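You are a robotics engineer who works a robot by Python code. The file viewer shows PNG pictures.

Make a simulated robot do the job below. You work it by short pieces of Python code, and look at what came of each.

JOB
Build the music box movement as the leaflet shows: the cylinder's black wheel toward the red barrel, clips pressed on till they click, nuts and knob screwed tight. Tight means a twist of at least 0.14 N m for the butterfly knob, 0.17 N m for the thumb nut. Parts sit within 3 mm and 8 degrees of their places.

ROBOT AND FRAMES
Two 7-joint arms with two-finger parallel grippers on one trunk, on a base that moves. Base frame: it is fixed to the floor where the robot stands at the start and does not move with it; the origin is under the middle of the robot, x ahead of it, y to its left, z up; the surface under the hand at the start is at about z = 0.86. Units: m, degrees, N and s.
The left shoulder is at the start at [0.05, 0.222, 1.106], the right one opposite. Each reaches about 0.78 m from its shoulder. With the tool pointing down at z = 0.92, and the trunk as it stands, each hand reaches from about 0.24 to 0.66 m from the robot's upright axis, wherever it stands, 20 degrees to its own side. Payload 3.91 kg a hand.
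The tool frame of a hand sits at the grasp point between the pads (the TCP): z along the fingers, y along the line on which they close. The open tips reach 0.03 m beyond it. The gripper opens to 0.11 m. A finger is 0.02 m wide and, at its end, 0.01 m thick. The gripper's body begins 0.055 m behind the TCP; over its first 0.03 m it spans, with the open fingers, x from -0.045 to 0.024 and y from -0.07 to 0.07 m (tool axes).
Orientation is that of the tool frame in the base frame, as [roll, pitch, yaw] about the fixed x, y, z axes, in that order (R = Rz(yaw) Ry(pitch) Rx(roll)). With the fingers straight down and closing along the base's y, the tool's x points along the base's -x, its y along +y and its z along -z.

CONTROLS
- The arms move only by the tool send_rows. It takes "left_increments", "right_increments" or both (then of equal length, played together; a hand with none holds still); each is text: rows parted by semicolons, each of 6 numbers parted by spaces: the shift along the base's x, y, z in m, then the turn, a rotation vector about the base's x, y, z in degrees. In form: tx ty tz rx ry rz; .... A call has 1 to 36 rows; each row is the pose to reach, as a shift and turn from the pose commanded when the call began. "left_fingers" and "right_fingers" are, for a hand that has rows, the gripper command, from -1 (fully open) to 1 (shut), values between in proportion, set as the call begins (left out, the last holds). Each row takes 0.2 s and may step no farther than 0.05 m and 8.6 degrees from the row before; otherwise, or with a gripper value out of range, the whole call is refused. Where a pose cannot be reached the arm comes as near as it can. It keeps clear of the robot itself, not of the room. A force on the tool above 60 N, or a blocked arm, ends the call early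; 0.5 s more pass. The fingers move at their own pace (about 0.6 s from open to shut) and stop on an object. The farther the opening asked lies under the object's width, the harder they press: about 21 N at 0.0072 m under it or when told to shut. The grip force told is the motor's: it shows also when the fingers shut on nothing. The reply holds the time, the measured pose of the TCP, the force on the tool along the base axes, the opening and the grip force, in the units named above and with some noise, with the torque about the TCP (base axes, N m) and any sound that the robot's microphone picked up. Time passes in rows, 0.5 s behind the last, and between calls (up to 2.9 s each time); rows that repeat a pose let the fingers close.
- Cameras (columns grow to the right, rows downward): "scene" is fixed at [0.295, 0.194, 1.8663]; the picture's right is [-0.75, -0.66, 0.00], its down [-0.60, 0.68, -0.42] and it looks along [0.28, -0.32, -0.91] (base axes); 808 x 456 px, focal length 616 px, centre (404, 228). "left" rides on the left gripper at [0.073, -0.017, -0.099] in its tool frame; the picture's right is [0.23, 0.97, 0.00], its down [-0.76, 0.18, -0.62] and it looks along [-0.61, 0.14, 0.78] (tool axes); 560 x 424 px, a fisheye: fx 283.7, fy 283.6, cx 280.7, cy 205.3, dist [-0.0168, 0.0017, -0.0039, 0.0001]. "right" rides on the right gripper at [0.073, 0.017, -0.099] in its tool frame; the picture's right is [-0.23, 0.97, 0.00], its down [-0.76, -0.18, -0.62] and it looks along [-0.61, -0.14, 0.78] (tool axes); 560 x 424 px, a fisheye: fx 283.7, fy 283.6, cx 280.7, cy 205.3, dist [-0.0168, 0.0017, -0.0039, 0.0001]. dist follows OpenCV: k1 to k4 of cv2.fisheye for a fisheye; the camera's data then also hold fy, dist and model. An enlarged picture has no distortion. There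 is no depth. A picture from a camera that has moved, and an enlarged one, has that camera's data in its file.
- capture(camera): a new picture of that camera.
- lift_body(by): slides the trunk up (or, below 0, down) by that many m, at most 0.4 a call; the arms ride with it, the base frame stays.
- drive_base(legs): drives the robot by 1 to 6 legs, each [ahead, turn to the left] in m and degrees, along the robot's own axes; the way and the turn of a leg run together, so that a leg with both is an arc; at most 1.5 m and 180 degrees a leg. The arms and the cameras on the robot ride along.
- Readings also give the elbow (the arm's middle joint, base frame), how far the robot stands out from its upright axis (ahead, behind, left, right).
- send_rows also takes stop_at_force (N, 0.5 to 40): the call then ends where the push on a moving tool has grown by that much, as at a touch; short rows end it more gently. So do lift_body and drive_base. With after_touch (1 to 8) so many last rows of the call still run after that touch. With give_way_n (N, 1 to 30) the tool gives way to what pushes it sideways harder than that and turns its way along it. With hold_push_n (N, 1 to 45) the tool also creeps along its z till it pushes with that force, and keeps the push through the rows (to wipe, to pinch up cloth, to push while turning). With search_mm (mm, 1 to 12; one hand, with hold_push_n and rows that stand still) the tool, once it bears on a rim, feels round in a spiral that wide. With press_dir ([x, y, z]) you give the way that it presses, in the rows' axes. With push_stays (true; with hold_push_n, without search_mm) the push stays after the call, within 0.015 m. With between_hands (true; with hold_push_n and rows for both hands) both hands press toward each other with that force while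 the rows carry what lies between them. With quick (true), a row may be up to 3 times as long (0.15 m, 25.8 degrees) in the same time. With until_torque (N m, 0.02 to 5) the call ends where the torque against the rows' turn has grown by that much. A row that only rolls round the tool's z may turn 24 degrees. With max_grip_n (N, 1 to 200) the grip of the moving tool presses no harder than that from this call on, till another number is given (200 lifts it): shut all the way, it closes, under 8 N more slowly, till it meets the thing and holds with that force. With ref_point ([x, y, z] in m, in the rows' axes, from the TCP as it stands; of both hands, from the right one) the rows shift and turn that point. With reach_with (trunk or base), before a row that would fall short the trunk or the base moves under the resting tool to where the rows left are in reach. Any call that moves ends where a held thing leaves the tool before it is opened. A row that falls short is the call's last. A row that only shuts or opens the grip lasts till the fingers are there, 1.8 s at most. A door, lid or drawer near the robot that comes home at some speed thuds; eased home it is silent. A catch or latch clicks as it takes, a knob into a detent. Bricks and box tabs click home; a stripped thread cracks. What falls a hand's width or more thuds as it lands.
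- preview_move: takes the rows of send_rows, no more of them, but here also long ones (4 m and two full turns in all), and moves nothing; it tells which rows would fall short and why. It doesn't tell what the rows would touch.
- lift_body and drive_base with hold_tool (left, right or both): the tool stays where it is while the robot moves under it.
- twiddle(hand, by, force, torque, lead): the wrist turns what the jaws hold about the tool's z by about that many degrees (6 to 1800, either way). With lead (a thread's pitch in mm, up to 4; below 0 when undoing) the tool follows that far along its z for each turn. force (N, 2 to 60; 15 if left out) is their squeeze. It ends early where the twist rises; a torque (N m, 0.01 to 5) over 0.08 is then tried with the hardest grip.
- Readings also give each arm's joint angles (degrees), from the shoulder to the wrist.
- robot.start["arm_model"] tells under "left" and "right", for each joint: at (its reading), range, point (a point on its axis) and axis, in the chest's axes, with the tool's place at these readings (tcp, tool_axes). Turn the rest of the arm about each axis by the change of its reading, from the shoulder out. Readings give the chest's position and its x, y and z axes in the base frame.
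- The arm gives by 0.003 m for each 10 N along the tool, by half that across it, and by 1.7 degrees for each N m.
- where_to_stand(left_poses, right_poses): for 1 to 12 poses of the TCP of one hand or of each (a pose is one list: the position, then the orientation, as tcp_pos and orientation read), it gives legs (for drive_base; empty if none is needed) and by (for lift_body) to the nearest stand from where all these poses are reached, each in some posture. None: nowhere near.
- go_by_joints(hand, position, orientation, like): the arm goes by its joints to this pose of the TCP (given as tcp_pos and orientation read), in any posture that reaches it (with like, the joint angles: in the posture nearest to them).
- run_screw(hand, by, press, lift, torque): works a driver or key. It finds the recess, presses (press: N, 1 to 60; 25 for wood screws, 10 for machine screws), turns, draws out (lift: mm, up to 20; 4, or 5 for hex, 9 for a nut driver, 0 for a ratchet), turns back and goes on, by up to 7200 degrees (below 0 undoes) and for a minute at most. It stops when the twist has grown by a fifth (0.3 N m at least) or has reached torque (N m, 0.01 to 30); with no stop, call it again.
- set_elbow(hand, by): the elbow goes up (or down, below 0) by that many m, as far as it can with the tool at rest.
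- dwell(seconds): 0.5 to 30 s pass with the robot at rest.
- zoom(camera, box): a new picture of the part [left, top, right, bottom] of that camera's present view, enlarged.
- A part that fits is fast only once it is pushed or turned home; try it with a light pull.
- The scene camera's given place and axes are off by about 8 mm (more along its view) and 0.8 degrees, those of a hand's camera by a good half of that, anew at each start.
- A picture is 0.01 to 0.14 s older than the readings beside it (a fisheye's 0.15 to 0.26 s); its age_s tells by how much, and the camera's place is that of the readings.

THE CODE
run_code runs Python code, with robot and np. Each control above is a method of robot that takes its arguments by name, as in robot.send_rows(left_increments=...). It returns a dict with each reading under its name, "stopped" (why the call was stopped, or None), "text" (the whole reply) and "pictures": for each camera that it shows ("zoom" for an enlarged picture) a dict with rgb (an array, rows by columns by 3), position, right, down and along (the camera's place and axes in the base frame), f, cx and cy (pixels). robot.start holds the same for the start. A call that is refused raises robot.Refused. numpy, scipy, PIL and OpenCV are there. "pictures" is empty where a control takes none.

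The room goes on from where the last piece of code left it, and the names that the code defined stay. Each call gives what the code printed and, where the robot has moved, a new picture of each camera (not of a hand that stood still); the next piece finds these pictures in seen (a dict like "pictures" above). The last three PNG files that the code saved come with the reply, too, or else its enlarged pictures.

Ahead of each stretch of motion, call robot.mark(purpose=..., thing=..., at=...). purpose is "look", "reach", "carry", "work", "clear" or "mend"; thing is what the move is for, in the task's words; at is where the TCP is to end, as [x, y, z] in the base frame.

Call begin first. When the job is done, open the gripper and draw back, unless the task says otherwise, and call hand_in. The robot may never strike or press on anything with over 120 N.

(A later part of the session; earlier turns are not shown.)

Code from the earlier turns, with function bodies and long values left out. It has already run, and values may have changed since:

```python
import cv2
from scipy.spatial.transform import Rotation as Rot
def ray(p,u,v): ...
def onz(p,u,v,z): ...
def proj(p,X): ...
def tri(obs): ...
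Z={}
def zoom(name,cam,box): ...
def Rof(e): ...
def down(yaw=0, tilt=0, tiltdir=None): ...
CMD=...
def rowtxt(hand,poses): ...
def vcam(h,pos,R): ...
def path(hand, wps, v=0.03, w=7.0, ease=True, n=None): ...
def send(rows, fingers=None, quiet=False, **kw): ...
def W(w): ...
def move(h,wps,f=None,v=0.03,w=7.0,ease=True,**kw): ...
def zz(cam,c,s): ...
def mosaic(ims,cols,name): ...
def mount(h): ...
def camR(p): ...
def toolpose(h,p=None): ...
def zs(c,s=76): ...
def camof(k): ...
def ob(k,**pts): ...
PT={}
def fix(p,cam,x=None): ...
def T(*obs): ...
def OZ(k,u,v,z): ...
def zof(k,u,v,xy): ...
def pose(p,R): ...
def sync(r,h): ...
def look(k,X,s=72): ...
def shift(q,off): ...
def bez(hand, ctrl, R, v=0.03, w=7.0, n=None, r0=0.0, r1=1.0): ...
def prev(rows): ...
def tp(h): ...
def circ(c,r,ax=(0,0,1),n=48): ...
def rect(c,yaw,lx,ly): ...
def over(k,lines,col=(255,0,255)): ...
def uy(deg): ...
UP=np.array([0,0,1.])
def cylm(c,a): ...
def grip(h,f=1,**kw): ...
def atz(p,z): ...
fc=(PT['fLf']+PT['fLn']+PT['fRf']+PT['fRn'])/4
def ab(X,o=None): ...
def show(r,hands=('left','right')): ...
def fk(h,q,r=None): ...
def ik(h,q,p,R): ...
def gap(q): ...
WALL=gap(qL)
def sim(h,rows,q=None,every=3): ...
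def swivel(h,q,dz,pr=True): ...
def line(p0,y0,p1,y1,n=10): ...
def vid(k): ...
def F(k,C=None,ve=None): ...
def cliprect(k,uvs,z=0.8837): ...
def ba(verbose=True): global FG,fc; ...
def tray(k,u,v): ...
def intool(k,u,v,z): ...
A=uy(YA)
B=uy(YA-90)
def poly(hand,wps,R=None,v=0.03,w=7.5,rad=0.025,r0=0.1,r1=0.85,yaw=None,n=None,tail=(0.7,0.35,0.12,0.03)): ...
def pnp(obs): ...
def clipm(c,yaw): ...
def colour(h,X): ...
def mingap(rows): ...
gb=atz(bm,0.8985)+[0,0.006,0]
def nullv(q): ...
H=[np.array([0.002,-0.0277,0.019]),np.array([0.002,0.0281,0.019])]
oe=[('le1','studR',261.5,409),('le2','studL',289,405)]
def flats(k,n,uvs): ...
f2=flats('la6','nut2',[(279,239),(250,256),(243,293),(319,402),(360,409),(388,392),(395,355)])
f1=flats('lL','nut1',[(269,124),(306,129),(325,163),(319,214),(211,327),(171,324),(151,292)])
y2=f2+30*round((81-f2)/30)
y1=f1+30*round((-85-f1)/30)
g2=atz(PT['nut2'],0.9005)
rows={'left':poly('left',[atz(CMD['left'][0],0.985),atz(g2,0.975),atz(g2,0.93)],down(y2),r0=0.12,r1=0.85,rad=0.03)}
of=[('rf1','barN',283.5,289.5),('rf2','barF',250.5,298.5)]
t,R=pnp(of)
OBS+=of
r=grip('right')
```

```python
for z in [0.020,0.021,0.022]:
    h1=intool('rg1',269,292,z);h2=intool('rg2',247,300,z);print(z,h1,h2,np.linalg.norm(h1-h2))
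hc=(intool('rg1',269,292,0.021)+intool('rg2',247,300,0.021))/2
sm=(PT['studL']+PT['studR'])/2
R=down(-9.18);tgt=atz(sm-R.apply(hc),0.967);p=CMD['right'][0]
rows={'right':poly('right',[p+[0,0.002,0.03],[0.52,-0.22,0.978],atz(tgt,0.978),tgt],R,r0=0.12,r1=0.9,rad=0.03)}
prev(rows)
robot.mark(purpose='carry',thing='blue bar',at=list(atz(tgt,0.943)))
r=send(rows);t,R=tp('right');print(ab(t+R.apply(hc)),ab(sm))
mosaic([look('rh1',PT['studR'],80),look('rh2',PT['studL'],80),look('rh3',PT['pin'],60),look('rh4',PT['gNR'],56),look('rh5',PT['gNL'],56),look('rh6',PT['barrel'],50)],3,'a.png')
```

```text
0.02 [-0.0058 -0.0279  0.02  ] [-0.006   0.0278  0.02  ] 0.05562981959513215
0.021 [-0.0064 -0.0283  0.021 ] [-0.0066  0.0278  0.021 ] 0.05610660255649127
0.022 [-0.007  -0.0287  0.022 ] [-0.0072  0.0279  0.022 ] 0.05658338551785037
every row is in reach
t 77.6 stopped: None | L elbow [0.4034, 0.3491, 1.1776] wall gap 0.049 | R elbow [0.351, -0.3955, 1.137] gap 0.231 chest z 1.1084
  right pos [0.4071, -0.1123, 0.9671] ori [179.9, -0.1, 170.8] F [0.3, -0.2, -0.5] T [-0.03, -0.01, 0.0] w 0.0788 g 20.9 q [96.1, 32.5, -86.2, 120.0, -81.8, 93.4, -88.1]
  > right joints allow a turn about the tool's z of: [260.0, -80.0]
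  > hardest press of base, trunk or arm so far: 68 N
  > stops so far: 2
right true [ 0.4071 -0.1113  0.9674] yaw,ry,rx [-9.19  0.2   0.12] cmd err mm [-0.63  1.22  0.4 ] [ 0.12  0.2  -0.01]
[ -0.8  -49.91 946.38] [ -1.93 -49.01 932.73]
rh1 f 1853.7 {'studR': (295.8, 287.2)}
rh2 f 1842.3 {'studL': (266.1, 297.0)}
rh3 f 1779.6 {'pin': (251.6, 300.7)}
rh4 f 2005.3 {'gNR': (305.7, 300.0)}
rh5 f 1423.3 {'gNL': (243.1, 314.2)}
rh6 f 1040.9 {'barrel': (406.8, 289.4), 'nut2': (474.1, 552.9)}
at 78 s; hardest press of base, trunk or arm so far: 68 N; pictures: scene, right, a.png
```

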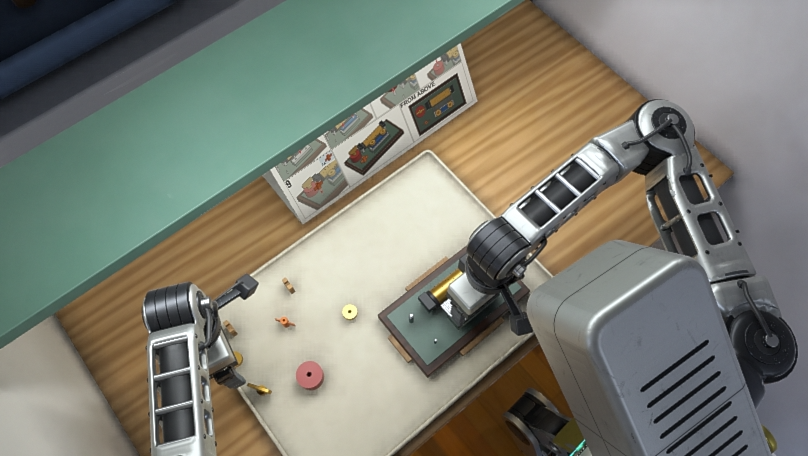

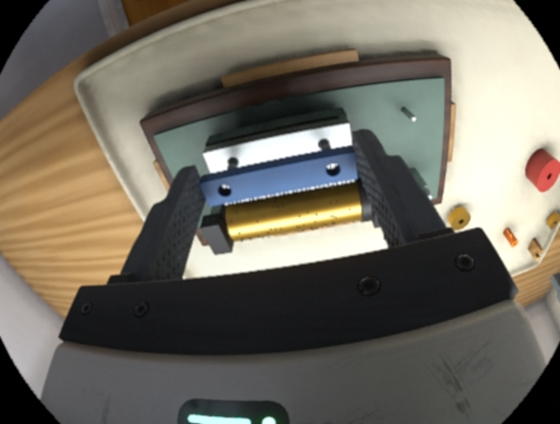

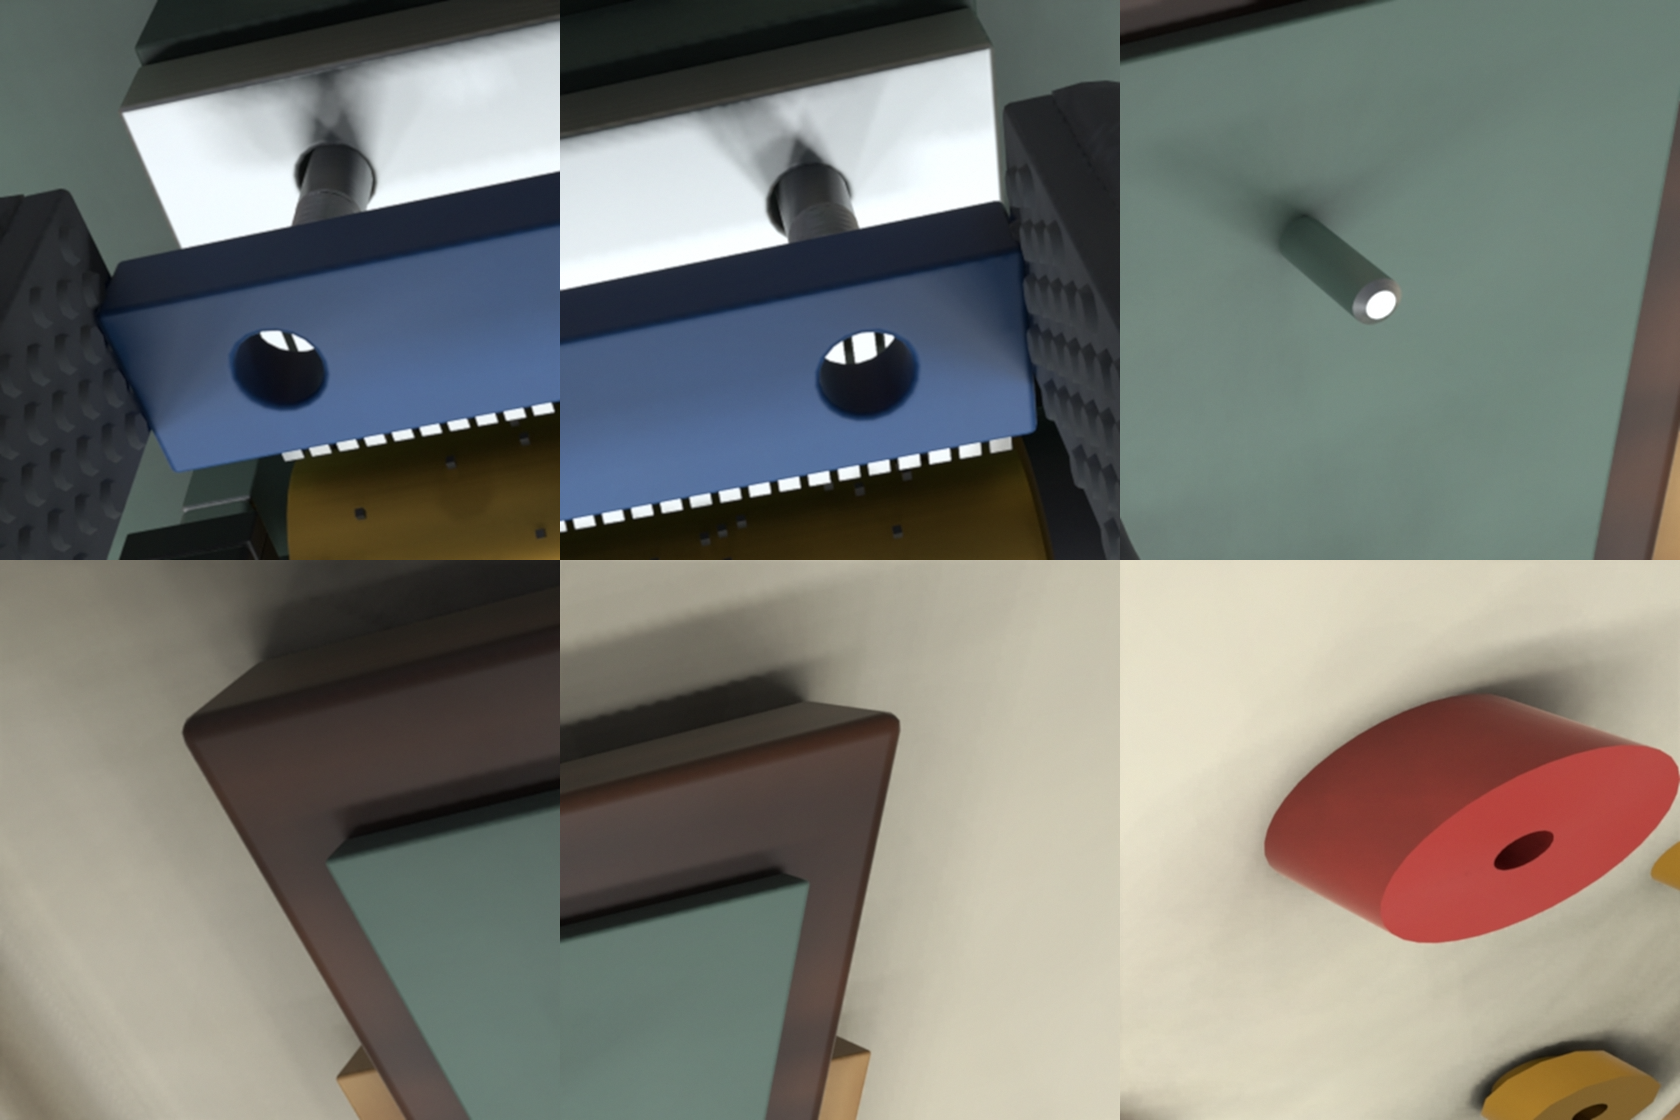

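```python
oh=[('rh3','pin',260.5,304.5),('rh4','gNR',327,302),('rh5','gNL',248,321),('rh6','barrel',403.5,290)]
t,R=pnp(oh);OBS+=oh;H=[intool('rh1',279,369,0.0208),intool('rh2',307.5,373,0.0208)];print(H)
X=[t+R.apply(h) for h in H];print([ab(x) for x in X],ab(PT['studR']),ab(PT['studL']))
d=X[1]-X[0];dy=80.84-np.degrees(np.arctan2(d[1],d[0]));e=sm-(X[0]+X[1])/2;e[2]=0;print(dy,e)
assert np.linalg.norm(e)<0.003 and abs(dy)<1
CMD['right']=[t,R];R=Rot.from_euler('z',dy,degrees=True)*R;p=t+e
rows=[(atz(p,z),R) for z in [0.966,0.963,0.959,0.954,0.949,0.946,0.944,0.9425,0.941,0.940]]
r=send({'right':rows},stop_at_force=4);t,R=tp('right');print([ab(t+R.apply(h)) for h in H])
mosaic([look('ri1',PT['studR']-0.006*UP,80),look('ri2',PT['studL']-0.006*UP,80)],2,'a.png')
```

```text
pnp shift mm [-1.17 -1.08  0.96] [ 0.02 -0.02  0.03] res [0.1 0.2 0.5 0.2]
[array([-0.0063, -0.0281,  0.0208]), array([-0.0064,  0.0279,  0.0208])]
[array([-29.96, -51.05, 947.48]), array([ 26.05, -51.04, 947.59])] [-29.85 -48.98 932.75] [ 25.99 -49.05 932.7 ]
0.0772442450316646 [ 0.002  -0.0003  0.    ]
t 78.9 stopped: stopped in row 4 (right hand): the force on the tool changed by as much as was asked; the commanded pose now lies on the row's line, as far along as the tool got | L elbow [0.4034, 0.3491, 1.1776] wall gap 0.049 | R elbow [0.3495, -0.394, 1.1344] gap 0.232 chest z 1.1084
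  right pos [0.4102, -0.1132, 0.9619] ori [179.9, 0.0, 170.8] F [0.0, 0.5, 0.2] T [-0.01, 0.0, 0.03] w 0.0788 g 21.0 q [95.5, 32.7, -86.6, 119.7, -82.7, 93.1, -88.6]
  > right joints allow a turn about the tool's z of: [260.0, -80.0]
  > hardest press of base, trunk or arm so far: 68 N
  > stops so far: 2
  > stopped in row 4 (right hand): the force on the tool changed by as much as was asked; the commanded pose now lies on the row's line, as far along as the tool got
right true [ 0.4083 -0.1135  0.9621] yaw,ry,rx [-9.2   0.15  0.07] cmd err mm [0. 0. 0.] [0. 0. 0.]
[array([-30.71, -48.55, 941.25]), array([ 25.3 , -48.5 , 941.29])]
ri1 f 1856.6 {'studR': (282.8, 329.9)}
ri2 f 1828.3 {'studL': (277.3, 329.3)}
at 79 s; hardest press of base, trunk or arm so far: 68 N; pictures: scene, right, a.png
```

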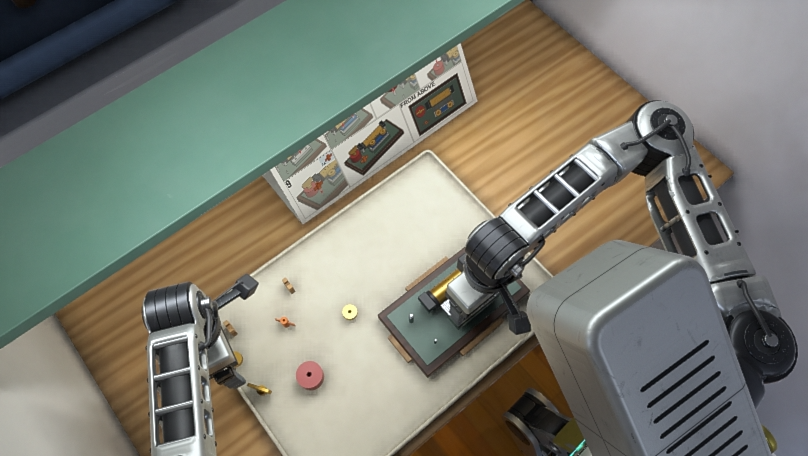

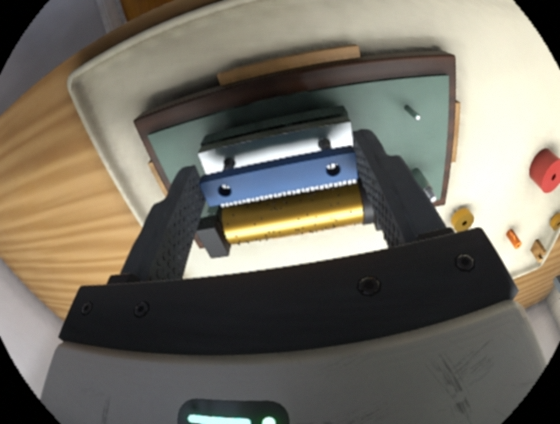

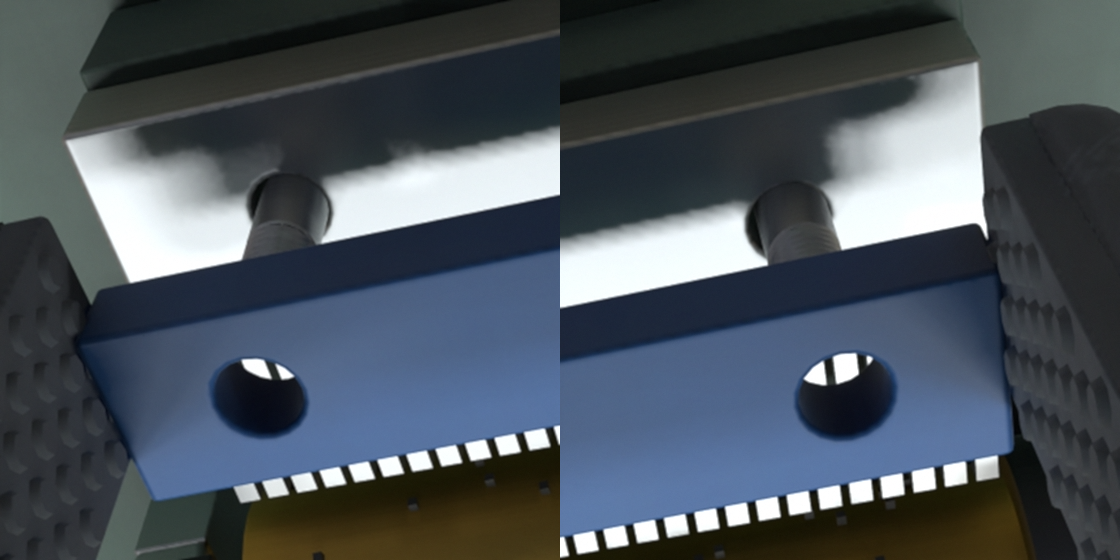

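```python
mosaic([look('rj3',PT['pin'],60),look('rj4',PT['gNR'],56),look('rj5',PT['gNL'],56)],3,'a.png')
```

```text
rj3 f 1725.9 {'pin': (253.5, 305.1)}
rj4 f 1998.7 {'gNR': (301.6, 294.5)}
rj5 f 1357.3 {'gNL': (237.1, 313.2)}
at 79 s; hardest press of base, trunk or arm so far: 68 N; pictures: a.png
```

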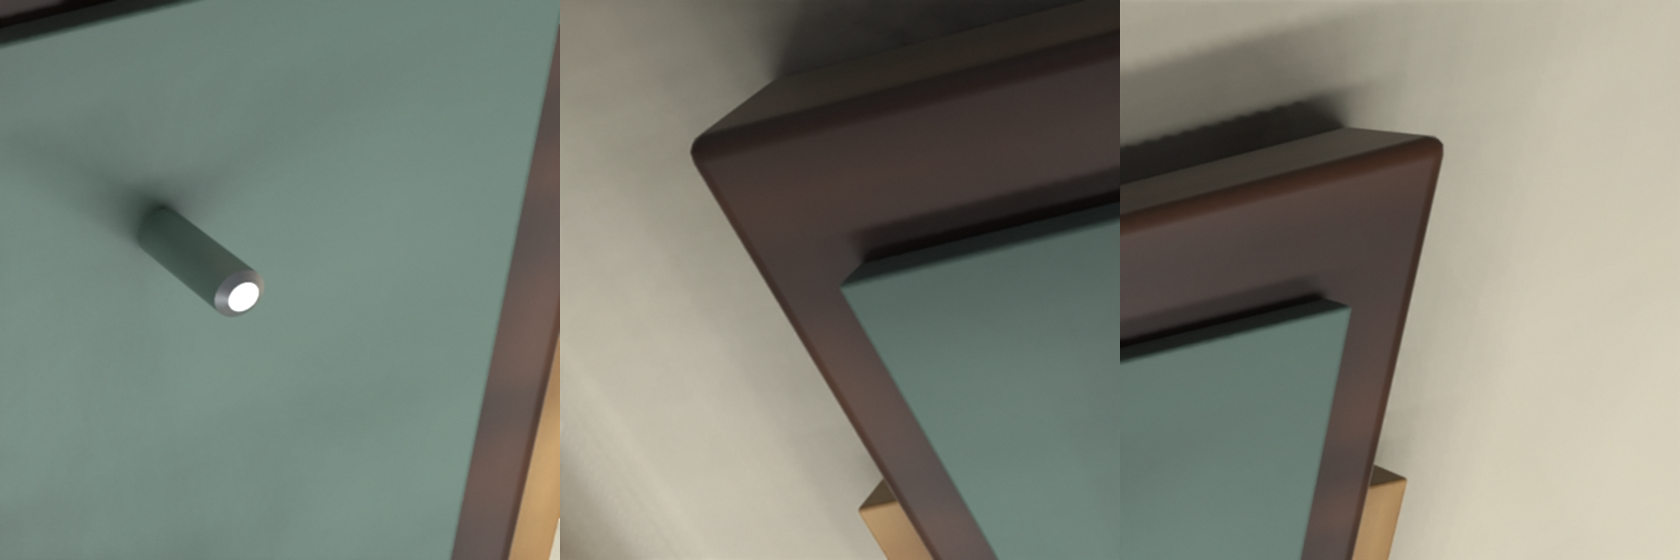

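```python
oj=[('rj3','pin',243.5,297),('rj4','gNR',280,288),('rj5','gNL',231,307)]
t,R=pnp(oj);H=[intool('ri1',259,397,0.0208),intool('ri2',286,395,0.0208)];print(H)
X=[t+R.apply(h) for h in H];print(t,[ab(x) for x in X],ab(PT['studR']),ab(PT['studL']))
```

```text
pnp shift mm [ 1.27  0.94 -0.55] [0.01 0.   0.03] res [0.5 0.1 0.5]
[array([-0.0063, -0.0281,  0.0208]), array([-0.0064,  0.0279,  0.0208])]
[ 0.4096 -0.1126  0.9615] [array([-29.55, -47.41, 940.69]), array([ 26.42, -47.33, 940.75])] [-29.85 -48.98 932.75] [ 25.99 -49.05 932.7 ]
at 79 s; hardest press of base, trunk or arm so far: 68 N; pictures: none, as the robot has not moved
```

```python
CMD['right']=[t,R];p=t-0.0015*B-0.0003*A
rows=[(atz(p,z),R) for z in [0.962,0.961,0.958,0.954,0.949,0.946,0.944,0.9425,0.941,0.940]]
r=send({'right':rows},stop_at_force=4);t,R=tp('right');print([ab(t+R.apply(h)) for h in H])
mosaic([look('ri1',PT['studR']-0.006*UP,80),look('ri2',PT['studL']-0.006*UP,80)],2,'a.png')
```

```text
t 81.5 stopped: stopped in row 10 (right hand): the force on the tool changed by as much as was asked; the commanded pose now lies on the row's line, as far along as the tool got | L elbow [0.4034, 0.3491, 1.1776] wall gap 0.049 | R elbow [0.3553, -0.395, 1.1244] gap 0.232 chest z 1.1083
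  right pos [0.4072, -0.1143, 0.9441] ori [-179.9, 0.0, 170.9] F [0.6, 0.4, 0.5] T [0.04, -0.01, 0.02] w 0.0788 g 21.1 q [93.5, 32.8, -88.2, 120.6, -85.6, 91.8, -88.1]
  > right joints allow a turn about the tool's z of: [260.0, -80.0]
  > hardest press of base, trunk or arm so far: 68 N
  > stops so far: 2
  > stopped in row 10 (right hand): the force on the tool changed by as much as was asked; the commanded pose now lies on the row's line, as far along as the tool got
right true [ 0.4075 -0.1145  0.9422] yaw,ry,rx [-9.27  0.07 -0.  ] cmd err mm [0. 0. 0.] [0. 0. 0.]
[array([-31.85, -49.15, 921.42]), array([ 24.12, -48.98, 921.41])]
ri1 f 1873.9 {'studR': (279.4, 331.1)}
ri2 f 1833.9 {'studL': (279.5, 336.3)}
at 82 s; hardest press of base, trunk or arm so far: 68 N; pictures: scene, right, a.png
```

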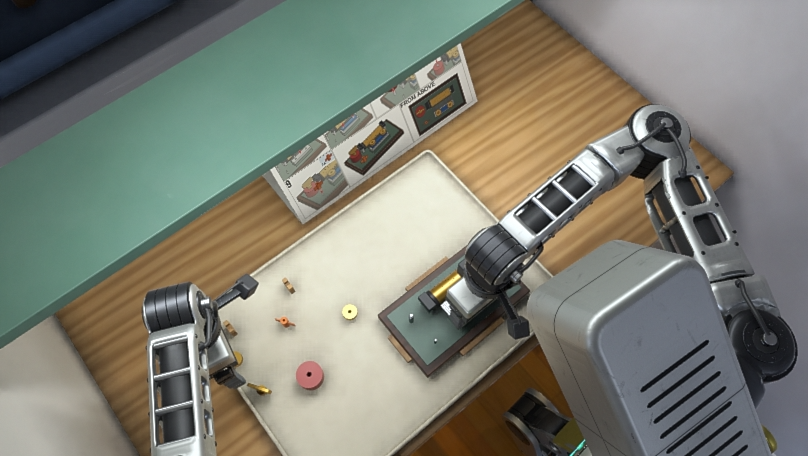

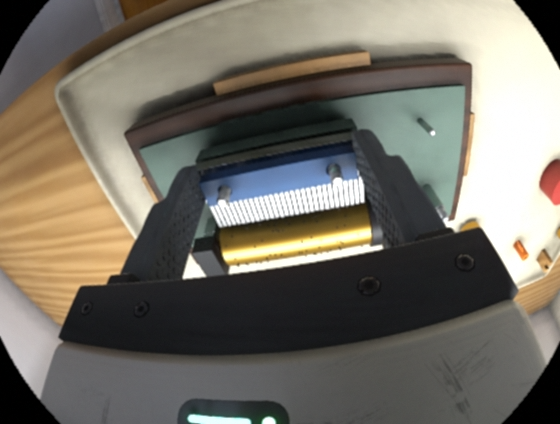

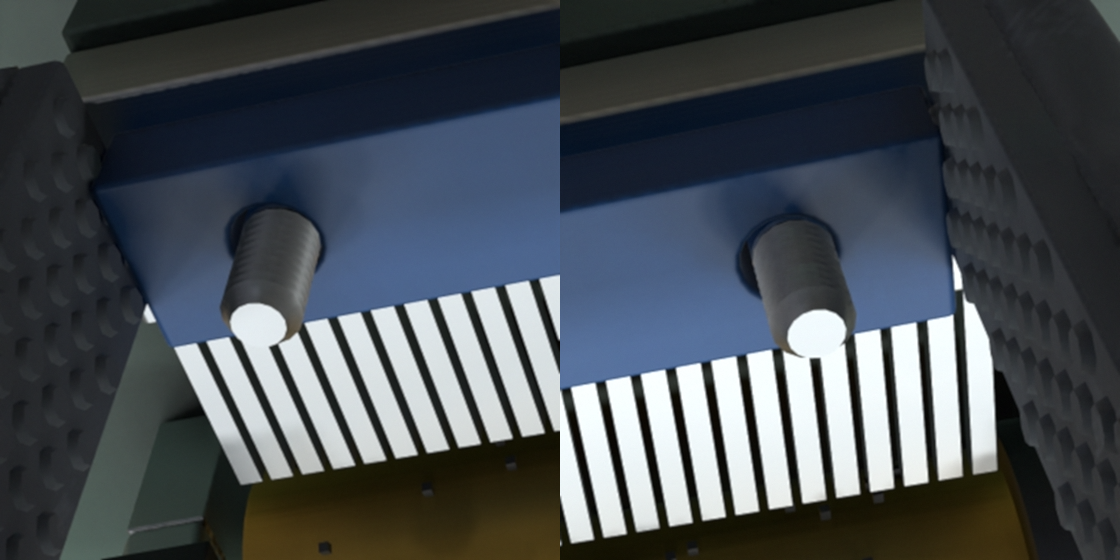

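```python
oi=[('ri1','studR',258,325),('ri2','studL',256.5,333)];t,R=pnp(oi);print(t);CMD['right']=[t-0.0003*UP,R];OBS+=oi
def release(h,w,dz):
    p,R=CMD[h];return send({h:[(p,R),(p,R)]+[(p+UP*dz*s,R) for s in (0.15,0.55,1.0)]},{h:W(w)})
robot.mark(purpose='clear',thing='blue bar',at=list(t+0.03*UP))
r=release('right',0.09,0.03)
y1=-1.3;g1=atz(PT['nut1'],0.9003)
rows={'right':poly('right',[atz(g1,0.98),atz(g1,0.92)],down(y1),rad=0.04)};prev(rows)
robot.mark(purpose='reach',thing='thumb nut',at=list(g1))
r=send(rows,{'right':W(0.04)});tp('right')
mosaic([look('rk1',PT['nut1'],80),look('rk2',PT['fan'],60),look('rk3',PT['barrel'],60)],3,'a.png')
```

```text
pnp shift mm [0.73 1.39 0.38] [-0.03  0.    0.04] res [0.4 0.3]
[ 0.4082 -0.1131  0.9426]
t 83.2 stopped: None | L elbow [0.4034, 0.3491, 1.1776] wall gap 0.049 | R elbow [0.3524, -0.3937, 1.1375] gap 0.233 chest z 1.1084
  right pos [0.406, -0.1145, 0.9743] ori [-179.9, 0.0, 170.9] F [0.9, 0.5, -0.3] T [-0.01, -0.01, 0.02] w 0.09 g 0.1 q [96.5, 32.7, -85.1, 120.1, -81.0, 94.6, -88.0]
  > right joints allow a turn about the tool's z of: [290.0, -80.0]
  > hardest press of base, trunk or arm so far: 68 N
  > stops so far: 2
every row is in reach
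t 86.3 stopped: None | L elbow [0.4034, 0.3491, 1.1776] wall gap 0.049 | R elbow [0.4036, -0.2146, 1.1099] gap 0.418 chest z 1.1084
  right pos [0.5637, 0.0248, 0.921] ori [179.9, -0.1, 178.7] F [0.7, 0.0, -0.6] T [-0.02, -0.03, 0.01] w 0.04 g 0.0 q [90.8, -3.9, -90.4, 61.3, -89.0, 90.0, -118.6]
  > right joints allow a turn about the tool's z of: [290.0, -50.0]
  > hardest press of base, trunk or arm so far: 68 N
  > stops so far: 2
right true [0.5628 0.0241 0.9221] yaw,ry,rx [-1.32  0.11  0.08] cmd err mm [-1.41 -1.12  2.14] [ 0.08  0.11 -0.02]
rk1 f 1885.7 {'nut1': (280.0, 292.9)}
rk2 f 1897.7 {'fan': (252.6, 271.2)}
rk3 f 991.9 {'barrel': (227.3, 317.3)}
at 86 s; hardest press of base, trunk or arm so far: 68 N; pictures: scene, right, a.png
```

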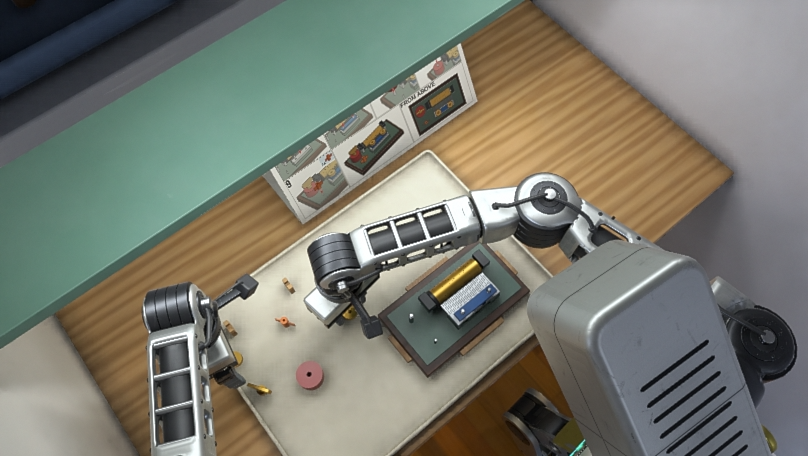

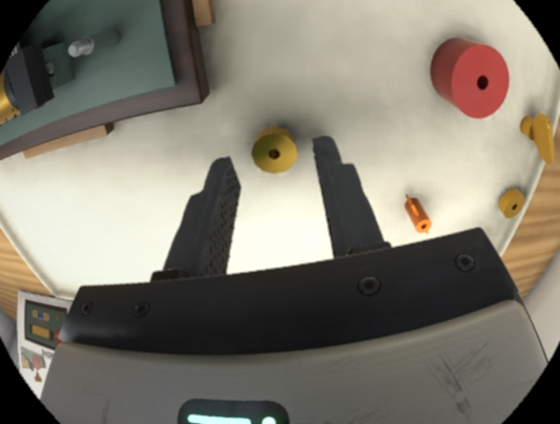

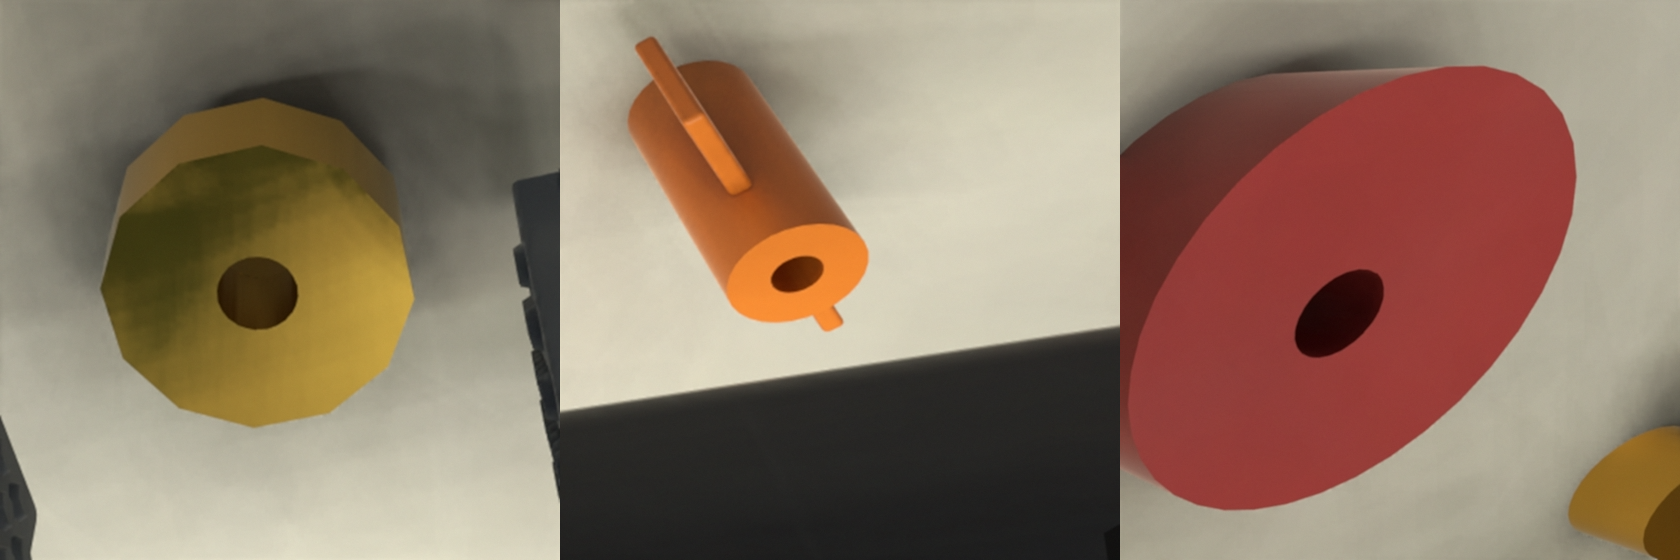

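```python
ok=[('rk1','nut1',257.5,293),('rk2','fan',237.5,274),('rk3','barrel',219.5,313.5)];t,R=pnp(ok);print(t,CMD['right'][0]);OBS+=ok
CMD['right'][0]=(CMD['right'][0]+t)/2
r=send({'right':poly('right',[g1],down(y1),v=0.012,tail=(0.6,0.2,0.05))});tp('right')
def hole(k,X,thr=0.6,rad=70):
    im=Z[k]['rgb'].astype(float).sum(2);u=proj(F(k),X);im=cv2.GaussianBlur(im,(0,0),1)
    yy,xx=np.mgrid[:im.shape[0],:im.shape[1]];m=np.hypot(xx-u[0],yy-u[1])<rad
    lo,hi=np.percentile(im[m],[8,75]);b=((im<lo+(hi-lo)*thr)&m).astype(np.uint8)
    n,lab,st,cen=cv2.connectedComponentsWithStats(b);i=1+np.argmax(st[1:,4]);c=cen[i]+0.5;print('hole',c.round(1),st[i]);return c
mosaic([look('rk4',PT['nut1'],80)],1,'a.png');u=hole('rk4',PT['nut1'],rad=80);print(intool('rk4',*u,0.017))
```

```text
pnp shift mm [ 0.88  1.64 -0.83] [ 0.   -0.01  0.01] res [0.1 0.3 0.2]
[0.5637 0.0257 0.9213] [0.5642 0.0252 0.92  ]
t 87.8 stopped: None | L elbow [0.4034, 0.3491, 1.1776] wall gap 0.049 | R elbow [0.4047, -0.2146, 1.1001] gap 0.418 chest z 1.1084
  right pos [0.5646, 0.026, 0.9013] ori [179.9, -0.1, 178.7] F [-0.1, -0.4, 0.5] T [0.0, -0.01, -0.03] w 0.04 g 0.1 q [88.8, -4.0, -91.6, 61.3, -90.2, 88.1, -118.5]
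  > right joints allow a turn about the tool's z of: [290.0, -50.0]
  > hardest press of base, trunk or arm so far: 68 N
  > stops so far: 2
right true [0.5631 0.0244 0.901 ] yaw,ry,rx [-1.32  0.24  0.07] cmd err mm [-1.13 -0.84  0.68] [ 0.07  0.24 -0.02]
rk4 f 1928.1 {'nut1': (281.7, 285.2)}
hole [267.4 261.6] [  202   206   151   127 11485]
[0.0013 0.0004 0.017 ]
at 88 s; hardest press of base, trunk or arm so far: 68 N; pictures: scene, right, a.png
```

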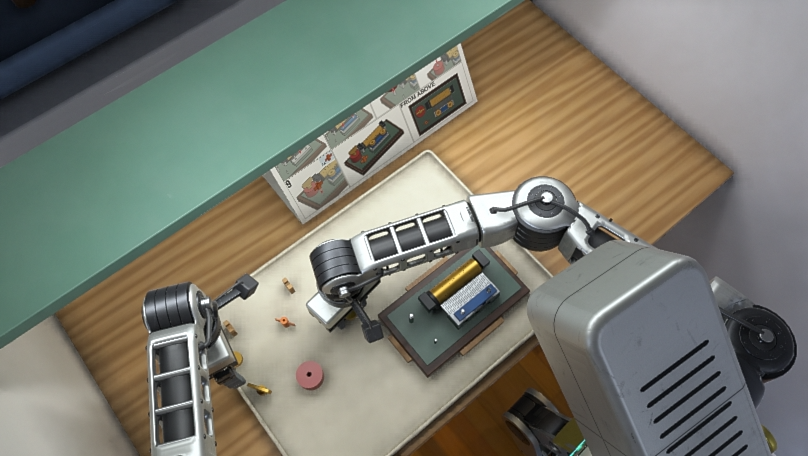

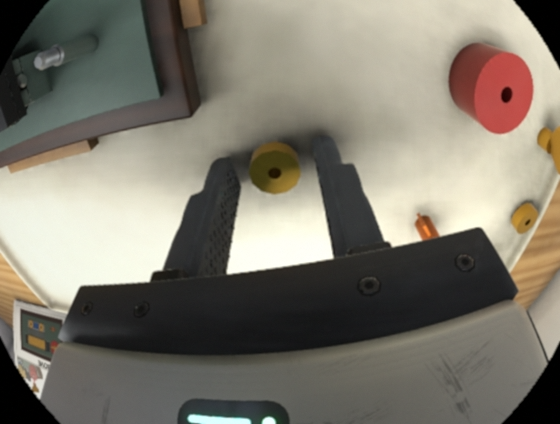

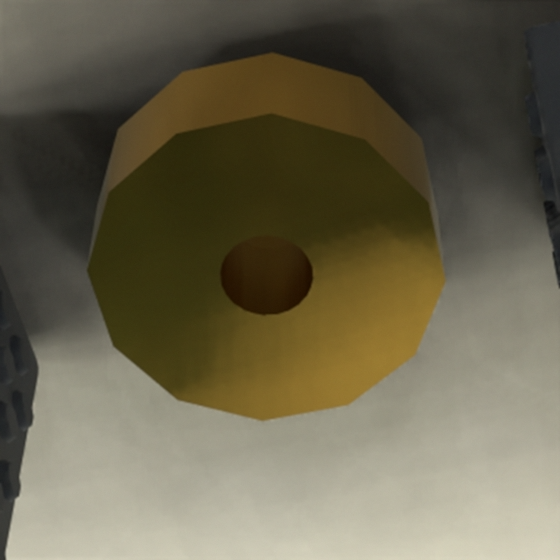

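```python
r=grip('right');tp('right')
look('rk5',PT['nut1'],80);look('rk6',PT['arbor'],60);look('rk7',PT['barrel'],60)
mosaic([Z[k]['rgb'] for k in ['rk5','rk6','rk7']],3,'b.png')
print(intool('rk4',266.5,274.5,0.0175))
assert 0.02<r['right_width']<0.026
tgt=atz(PT['studR'],0.969);p=CMD['right'][0]
rows={'right':poly('right',[atz(p,0.985),atz(tgt,0.982),tgt],down(35),r0=0.1,r1=0.85,rad=0.04,tail=(0.8,0.6,0.4,0.2,0.08,0.03))};prev(rows)
robot.mark(purpose='carry',thing='thumb nut',at=list(atz(tgt,0.961)))
r=send(rows);t,R=tp('right');print(ab(t),ab(PT['studR']))
mosaic([look('rl1',PT['studR'],80),look('rl2',PT['studL'],60),look('rl3',PT['pin'],50),look('rl4',PT['gNR'],56)],2,'a.png')
```

```text
t 88.3 stopped: None | L elbow [0.4034, 0.3491, 1.1776] wall gap 0.049 | R elbow [0.4047, -0.2146, 1.1001] gap 0.418 chest z 1.1084
  right pos [0.5646, 0.0259, 0.9015] ori [179.8, -0.1, 179.2] F [-0.3, 0.7, 0.4] T [-0.01, -0.02, 0.0] w 0.0233 g 21.2 q [88.8, -3.9, -91.6, 61.3, -90.2, 88.1, -119.0]
  > right joints allow a turn about the tool's z of: [290.0, -50.0]
  > hardest press of base, trunk or arm so far: 68 N
  > stops so far: 2
right true [0.562  0.0253 0.9007] yaw,ry,rx [-0.87  0.21  0.06] cmd err mm [-2.23  0.13  0.42] [0.06 0.21 0.43]
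rk5 f 1931.2 {'nut1': (279.0, 289.1)}
rk6 f 346.3 {'arbor': (275.6, 470.1), 'fLf': (189.8, 547.3), 'fLn': (97.9, 450.5)}
rk7 f 861.7 {'barrel': (222.7, 316.4)}
[0.     0.     0.0175]
every row is in reach
t 91.8 stopped: None | L elbow [0.4034, 0.3491, 1.1776] wall gap 0.049 | R elbow [0.3364, -0.4158, 1.1263] gap 0.208 chest z 1.1087
  right pos [0.4085, -0.1427, 0.9697] ori [-180.0, 0.1, -144.7] F [0.3, -0.4, -0.2] T [0.03, -0.01, -0.03] w 0.0233 g 21.2 q [94.3, 38.2, -83.8, 121.8, -82.6, 95.8, -136.1]
  > right joints allow a turn about the tool's z of: [310.0, -30.0]
  > hardest press of base, trunk or arm so far: 68 N
  > stops so far: 2
right true [ 0.4079 -0.1416  0.9701] yaw,ry,rx [34.99 -0.11 -0.11] cmd err mm [-1.74 -0.28  1.08] [-0.11 -0.11 -0.01]
[-30.4  -50.65 970.08] [-29.85 -48.98 932.75]
rl1 f 1891.6 {'studR': (279.8, 286.7)}
rl2 f 2089.0 {'studL': (271.4, 284.1)}
rl3 f 2089.0 {'pin': (268.4, 281.6)}
rl4 f 1825.5 {'gNR': (298.7, 310.5)}
at 92 s; hardest press of base, trunk or arm so far: 68 N; pictures: scene, right, b.png, a.png
```

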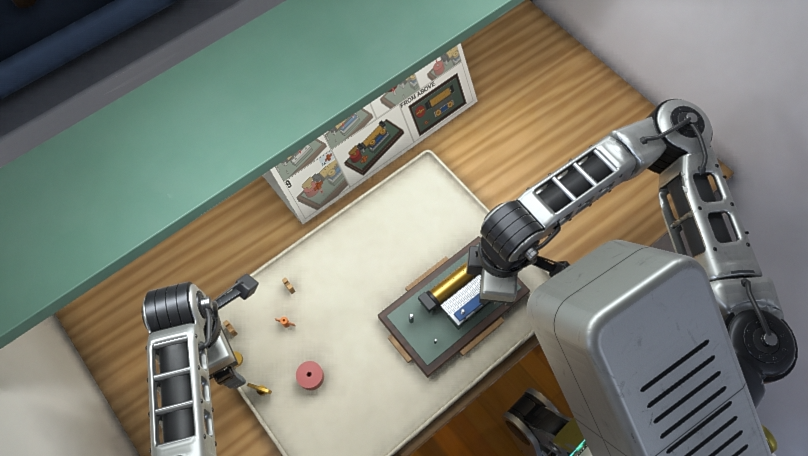

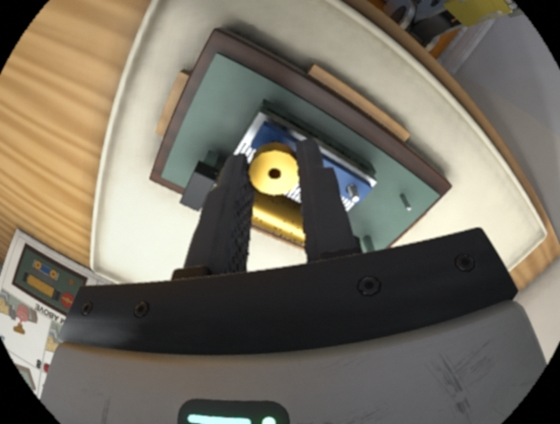

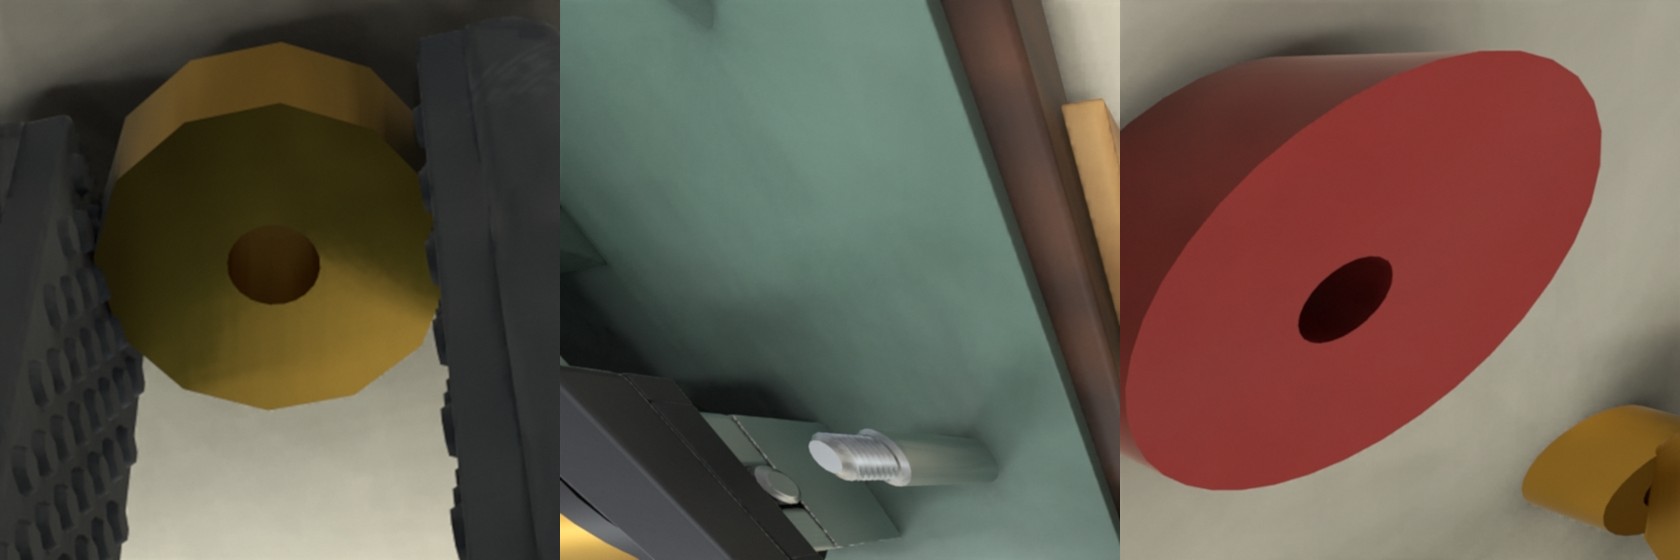

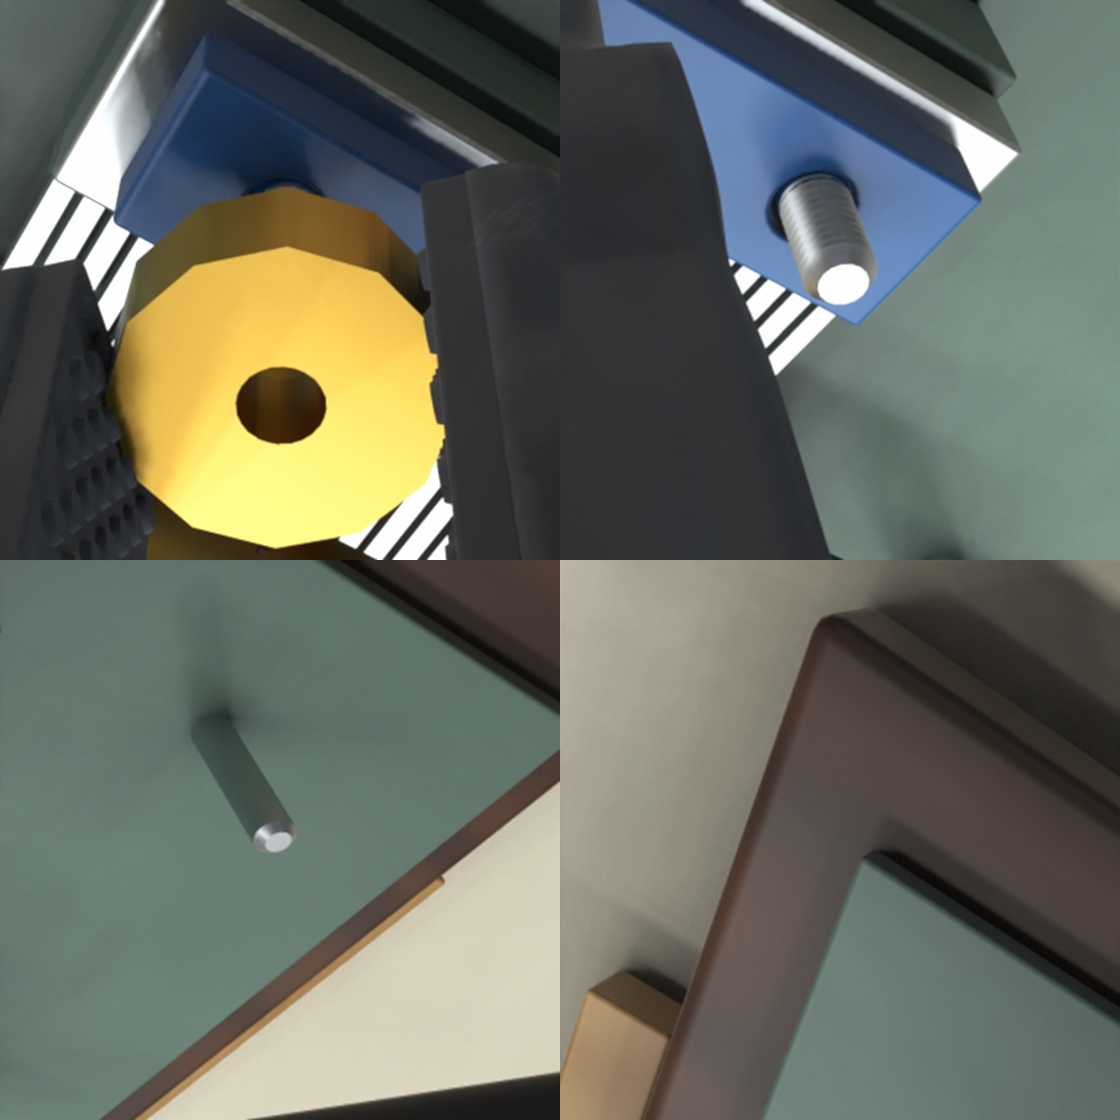

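```python
ol=[('rl2','studL',283.5,284),('rl3','pin',277.5,281),('rl4','gNR',303,298)];t,R=pnp(ol);OBS+=ol
print(pnp([('rk6','arbor',265,456),('rk7','barrel',225,299.5),('rk5','nut1',273.5,264.5)])[0])
hn=intool('rl1',281,405,0.0172);print(hn);print(ab(t+R.apply(hn+[0,0,0.013])),ab(PT['studR']),ab(CMD['right'][0]),(R*down(35).inv()).as_rotvec(degrees=True))
```

```text
pnp shift mm [ 1.   -0.31 -0.9 ] [ 0.06 -0.02  0.11] res [0.6 0.6 0.3]
pnp shift mm [1.76 0.01 0.36] [ 0.04 -0.05  0.04] res [0.4 0.4 0.5]
[0.5637 0.0253 0.9011]
[-0.0001  0.      0.0172]
[-30.47 -49.48 938.98] [-29.85 -48.98 932.75] [-29.85 -48.98 969.  ] [-0.0531 -0.132   0.1048]
at 92 s; hardest press of base, trunk or arm so far: 68 N; pictures: none, as the robot has not moved
```

```python
p=CMD['right'][0]+0.0004*A+0.0003*B;R=CMD['right'][1]
r=send({'right':[(atz(p,z),R) for z in [0.967,0.965,0.9635,0.962,0.9605,0.959,0.9575,0.956]]},stop_at_force=3);t,R=tp('right');print(ab(t))
mosaic([look('rl1',PT['studR']+0.005*UP,80),look('rm2',PT['studL'],60),look('rm3',PT['pin'],50),look('rm4',PT['gNR'],56)],2,'a.png')
```

```text
t 93.3 stopped: stopped in row 5 (right hand): the force on the tool changed by as much as was asked; the commanded pose now lies on the row's line, as far along as the tool got | L elbow [0.4034, 0.3491, 1.1776] wall gap 0.049 | R elbow [0.3353, -0.4188, 1.1264] gap 0.205 chest z 1.1086
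  right pos [0.4095, -0.1406, 0.9634] ori [-180.0, 0.1, -144.7] F [-0.3, -0.4, -0.5] T [-0.02, 0.0, 0.0] w 0.0233 g 20.8 q [93.6, 38.2, -84.2, 121.9, -83.5, 95.3, -136.1]
  > right joints allow a turn about the tool's z of: [310.0, -30.0]
  > hardest press of base, trunk or arm so far: 68 N
  > stops so far: 2
  > stopped in row 5 (right hand): the force on the tool changed by as much as was asked; the commanded pose now lies on the row's line, as far along as the tool got
right true [ 0.4093 -0.1413  0.9639] yaw,ry,rx [34.97 -0.07 -0.03] cmd err mm [0. 0. 0.] [0. 0. 0.]
[-29.88 -49.37 963.87]
rl1 f 1909.7 {'studR': (280.6, 253.5)}
rm2 f 2089.0 {'studL': (269.8, 278.5)}
rm3 f 2089.0 {'pin': (260.7, 277.2)}
rm4 f 1817.3 {'gNR': (297.1, 304.5)}
at 93 s; hardest press of base, trunk or arm so far: 68 N; pictures: scene, right, a.png
```

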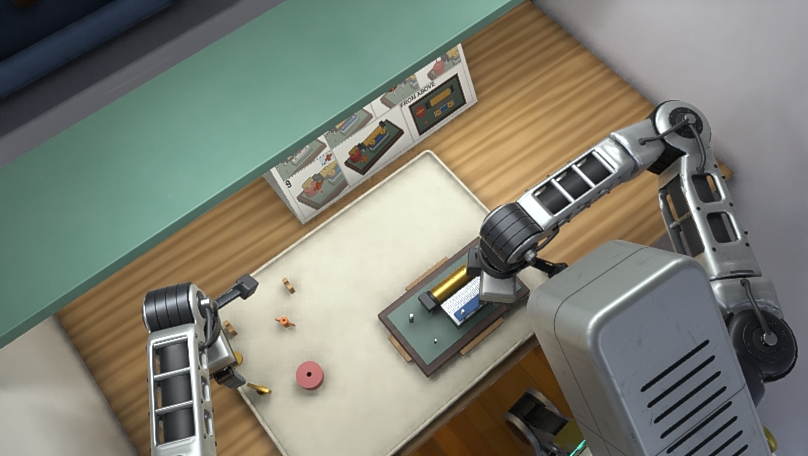

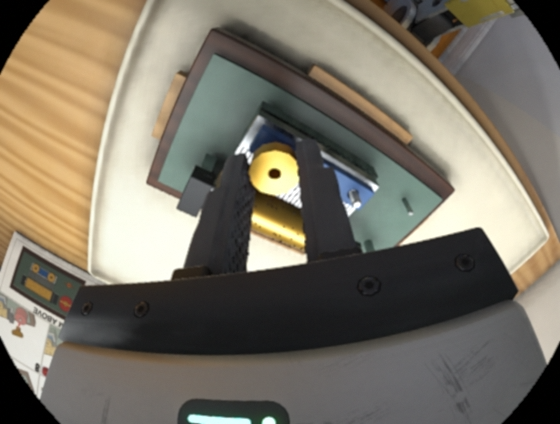

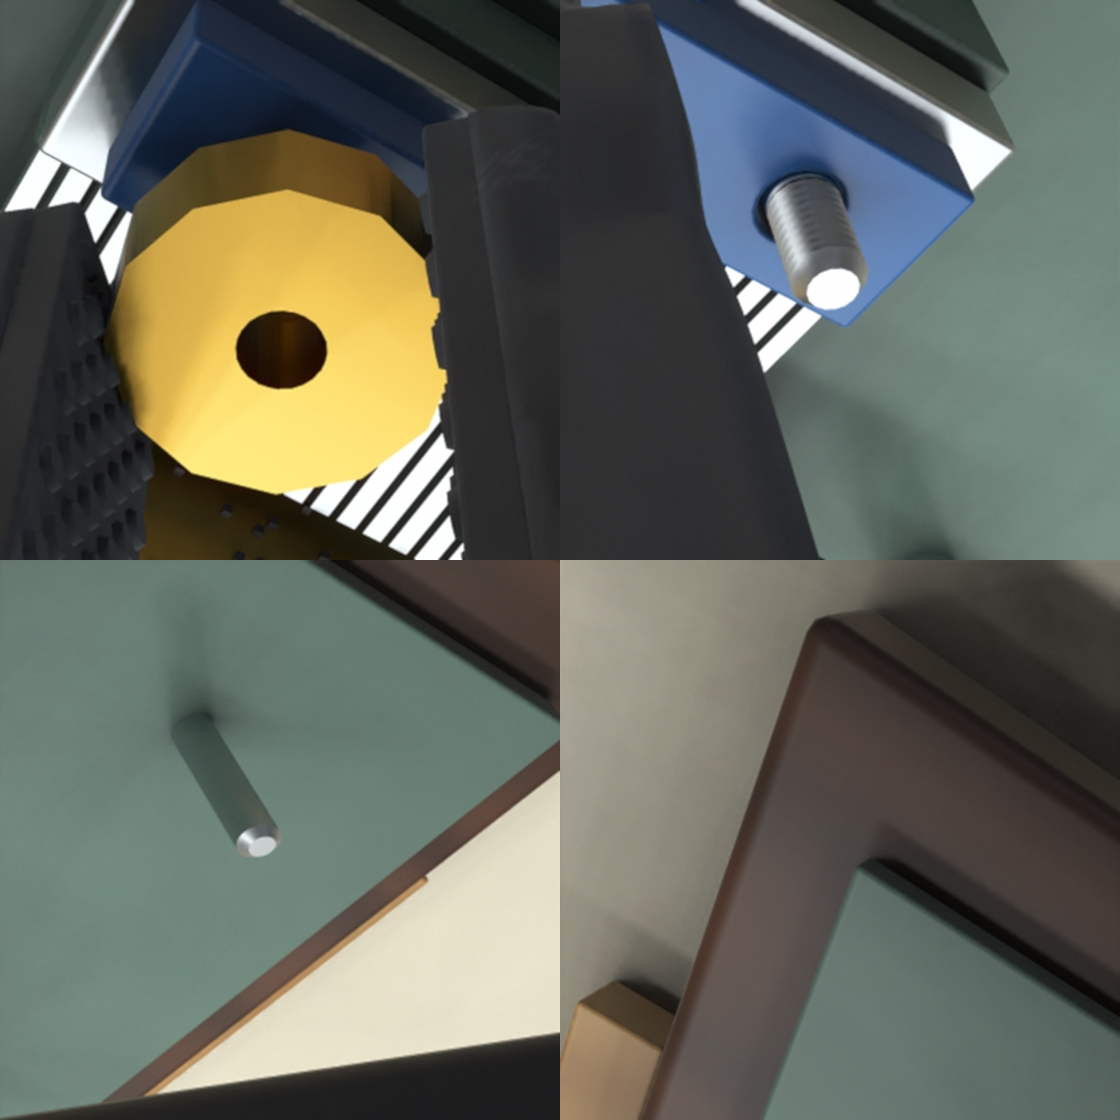

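```python
om=[('rm2','studL',273,289),('rm3','pin',262,286),('rm4','gNR',298,305)];t,R=pnp(om)
hn=intool('rl1',281.5,349.5,0.0176);print(hn);print(t,ab(t+R.apply(hn+[0,0,0.013])),ab(PT['studR']))
```

```text
pnp shift mm [-0.06 -0.16 -0.93] [ 0.02 -0.02  0.15] res [0.5 0.4 0.4]
[-0.0004 -0.      0.0176]
[ 0.4092 -0.1415  0.9629] [-29.78 -49.07 932.35] [-29.85 -48.98 932.75]
at 93 s; hardest press of base, trunk or arm so far: 68 N; pictures: none, as the robot has not moved
```

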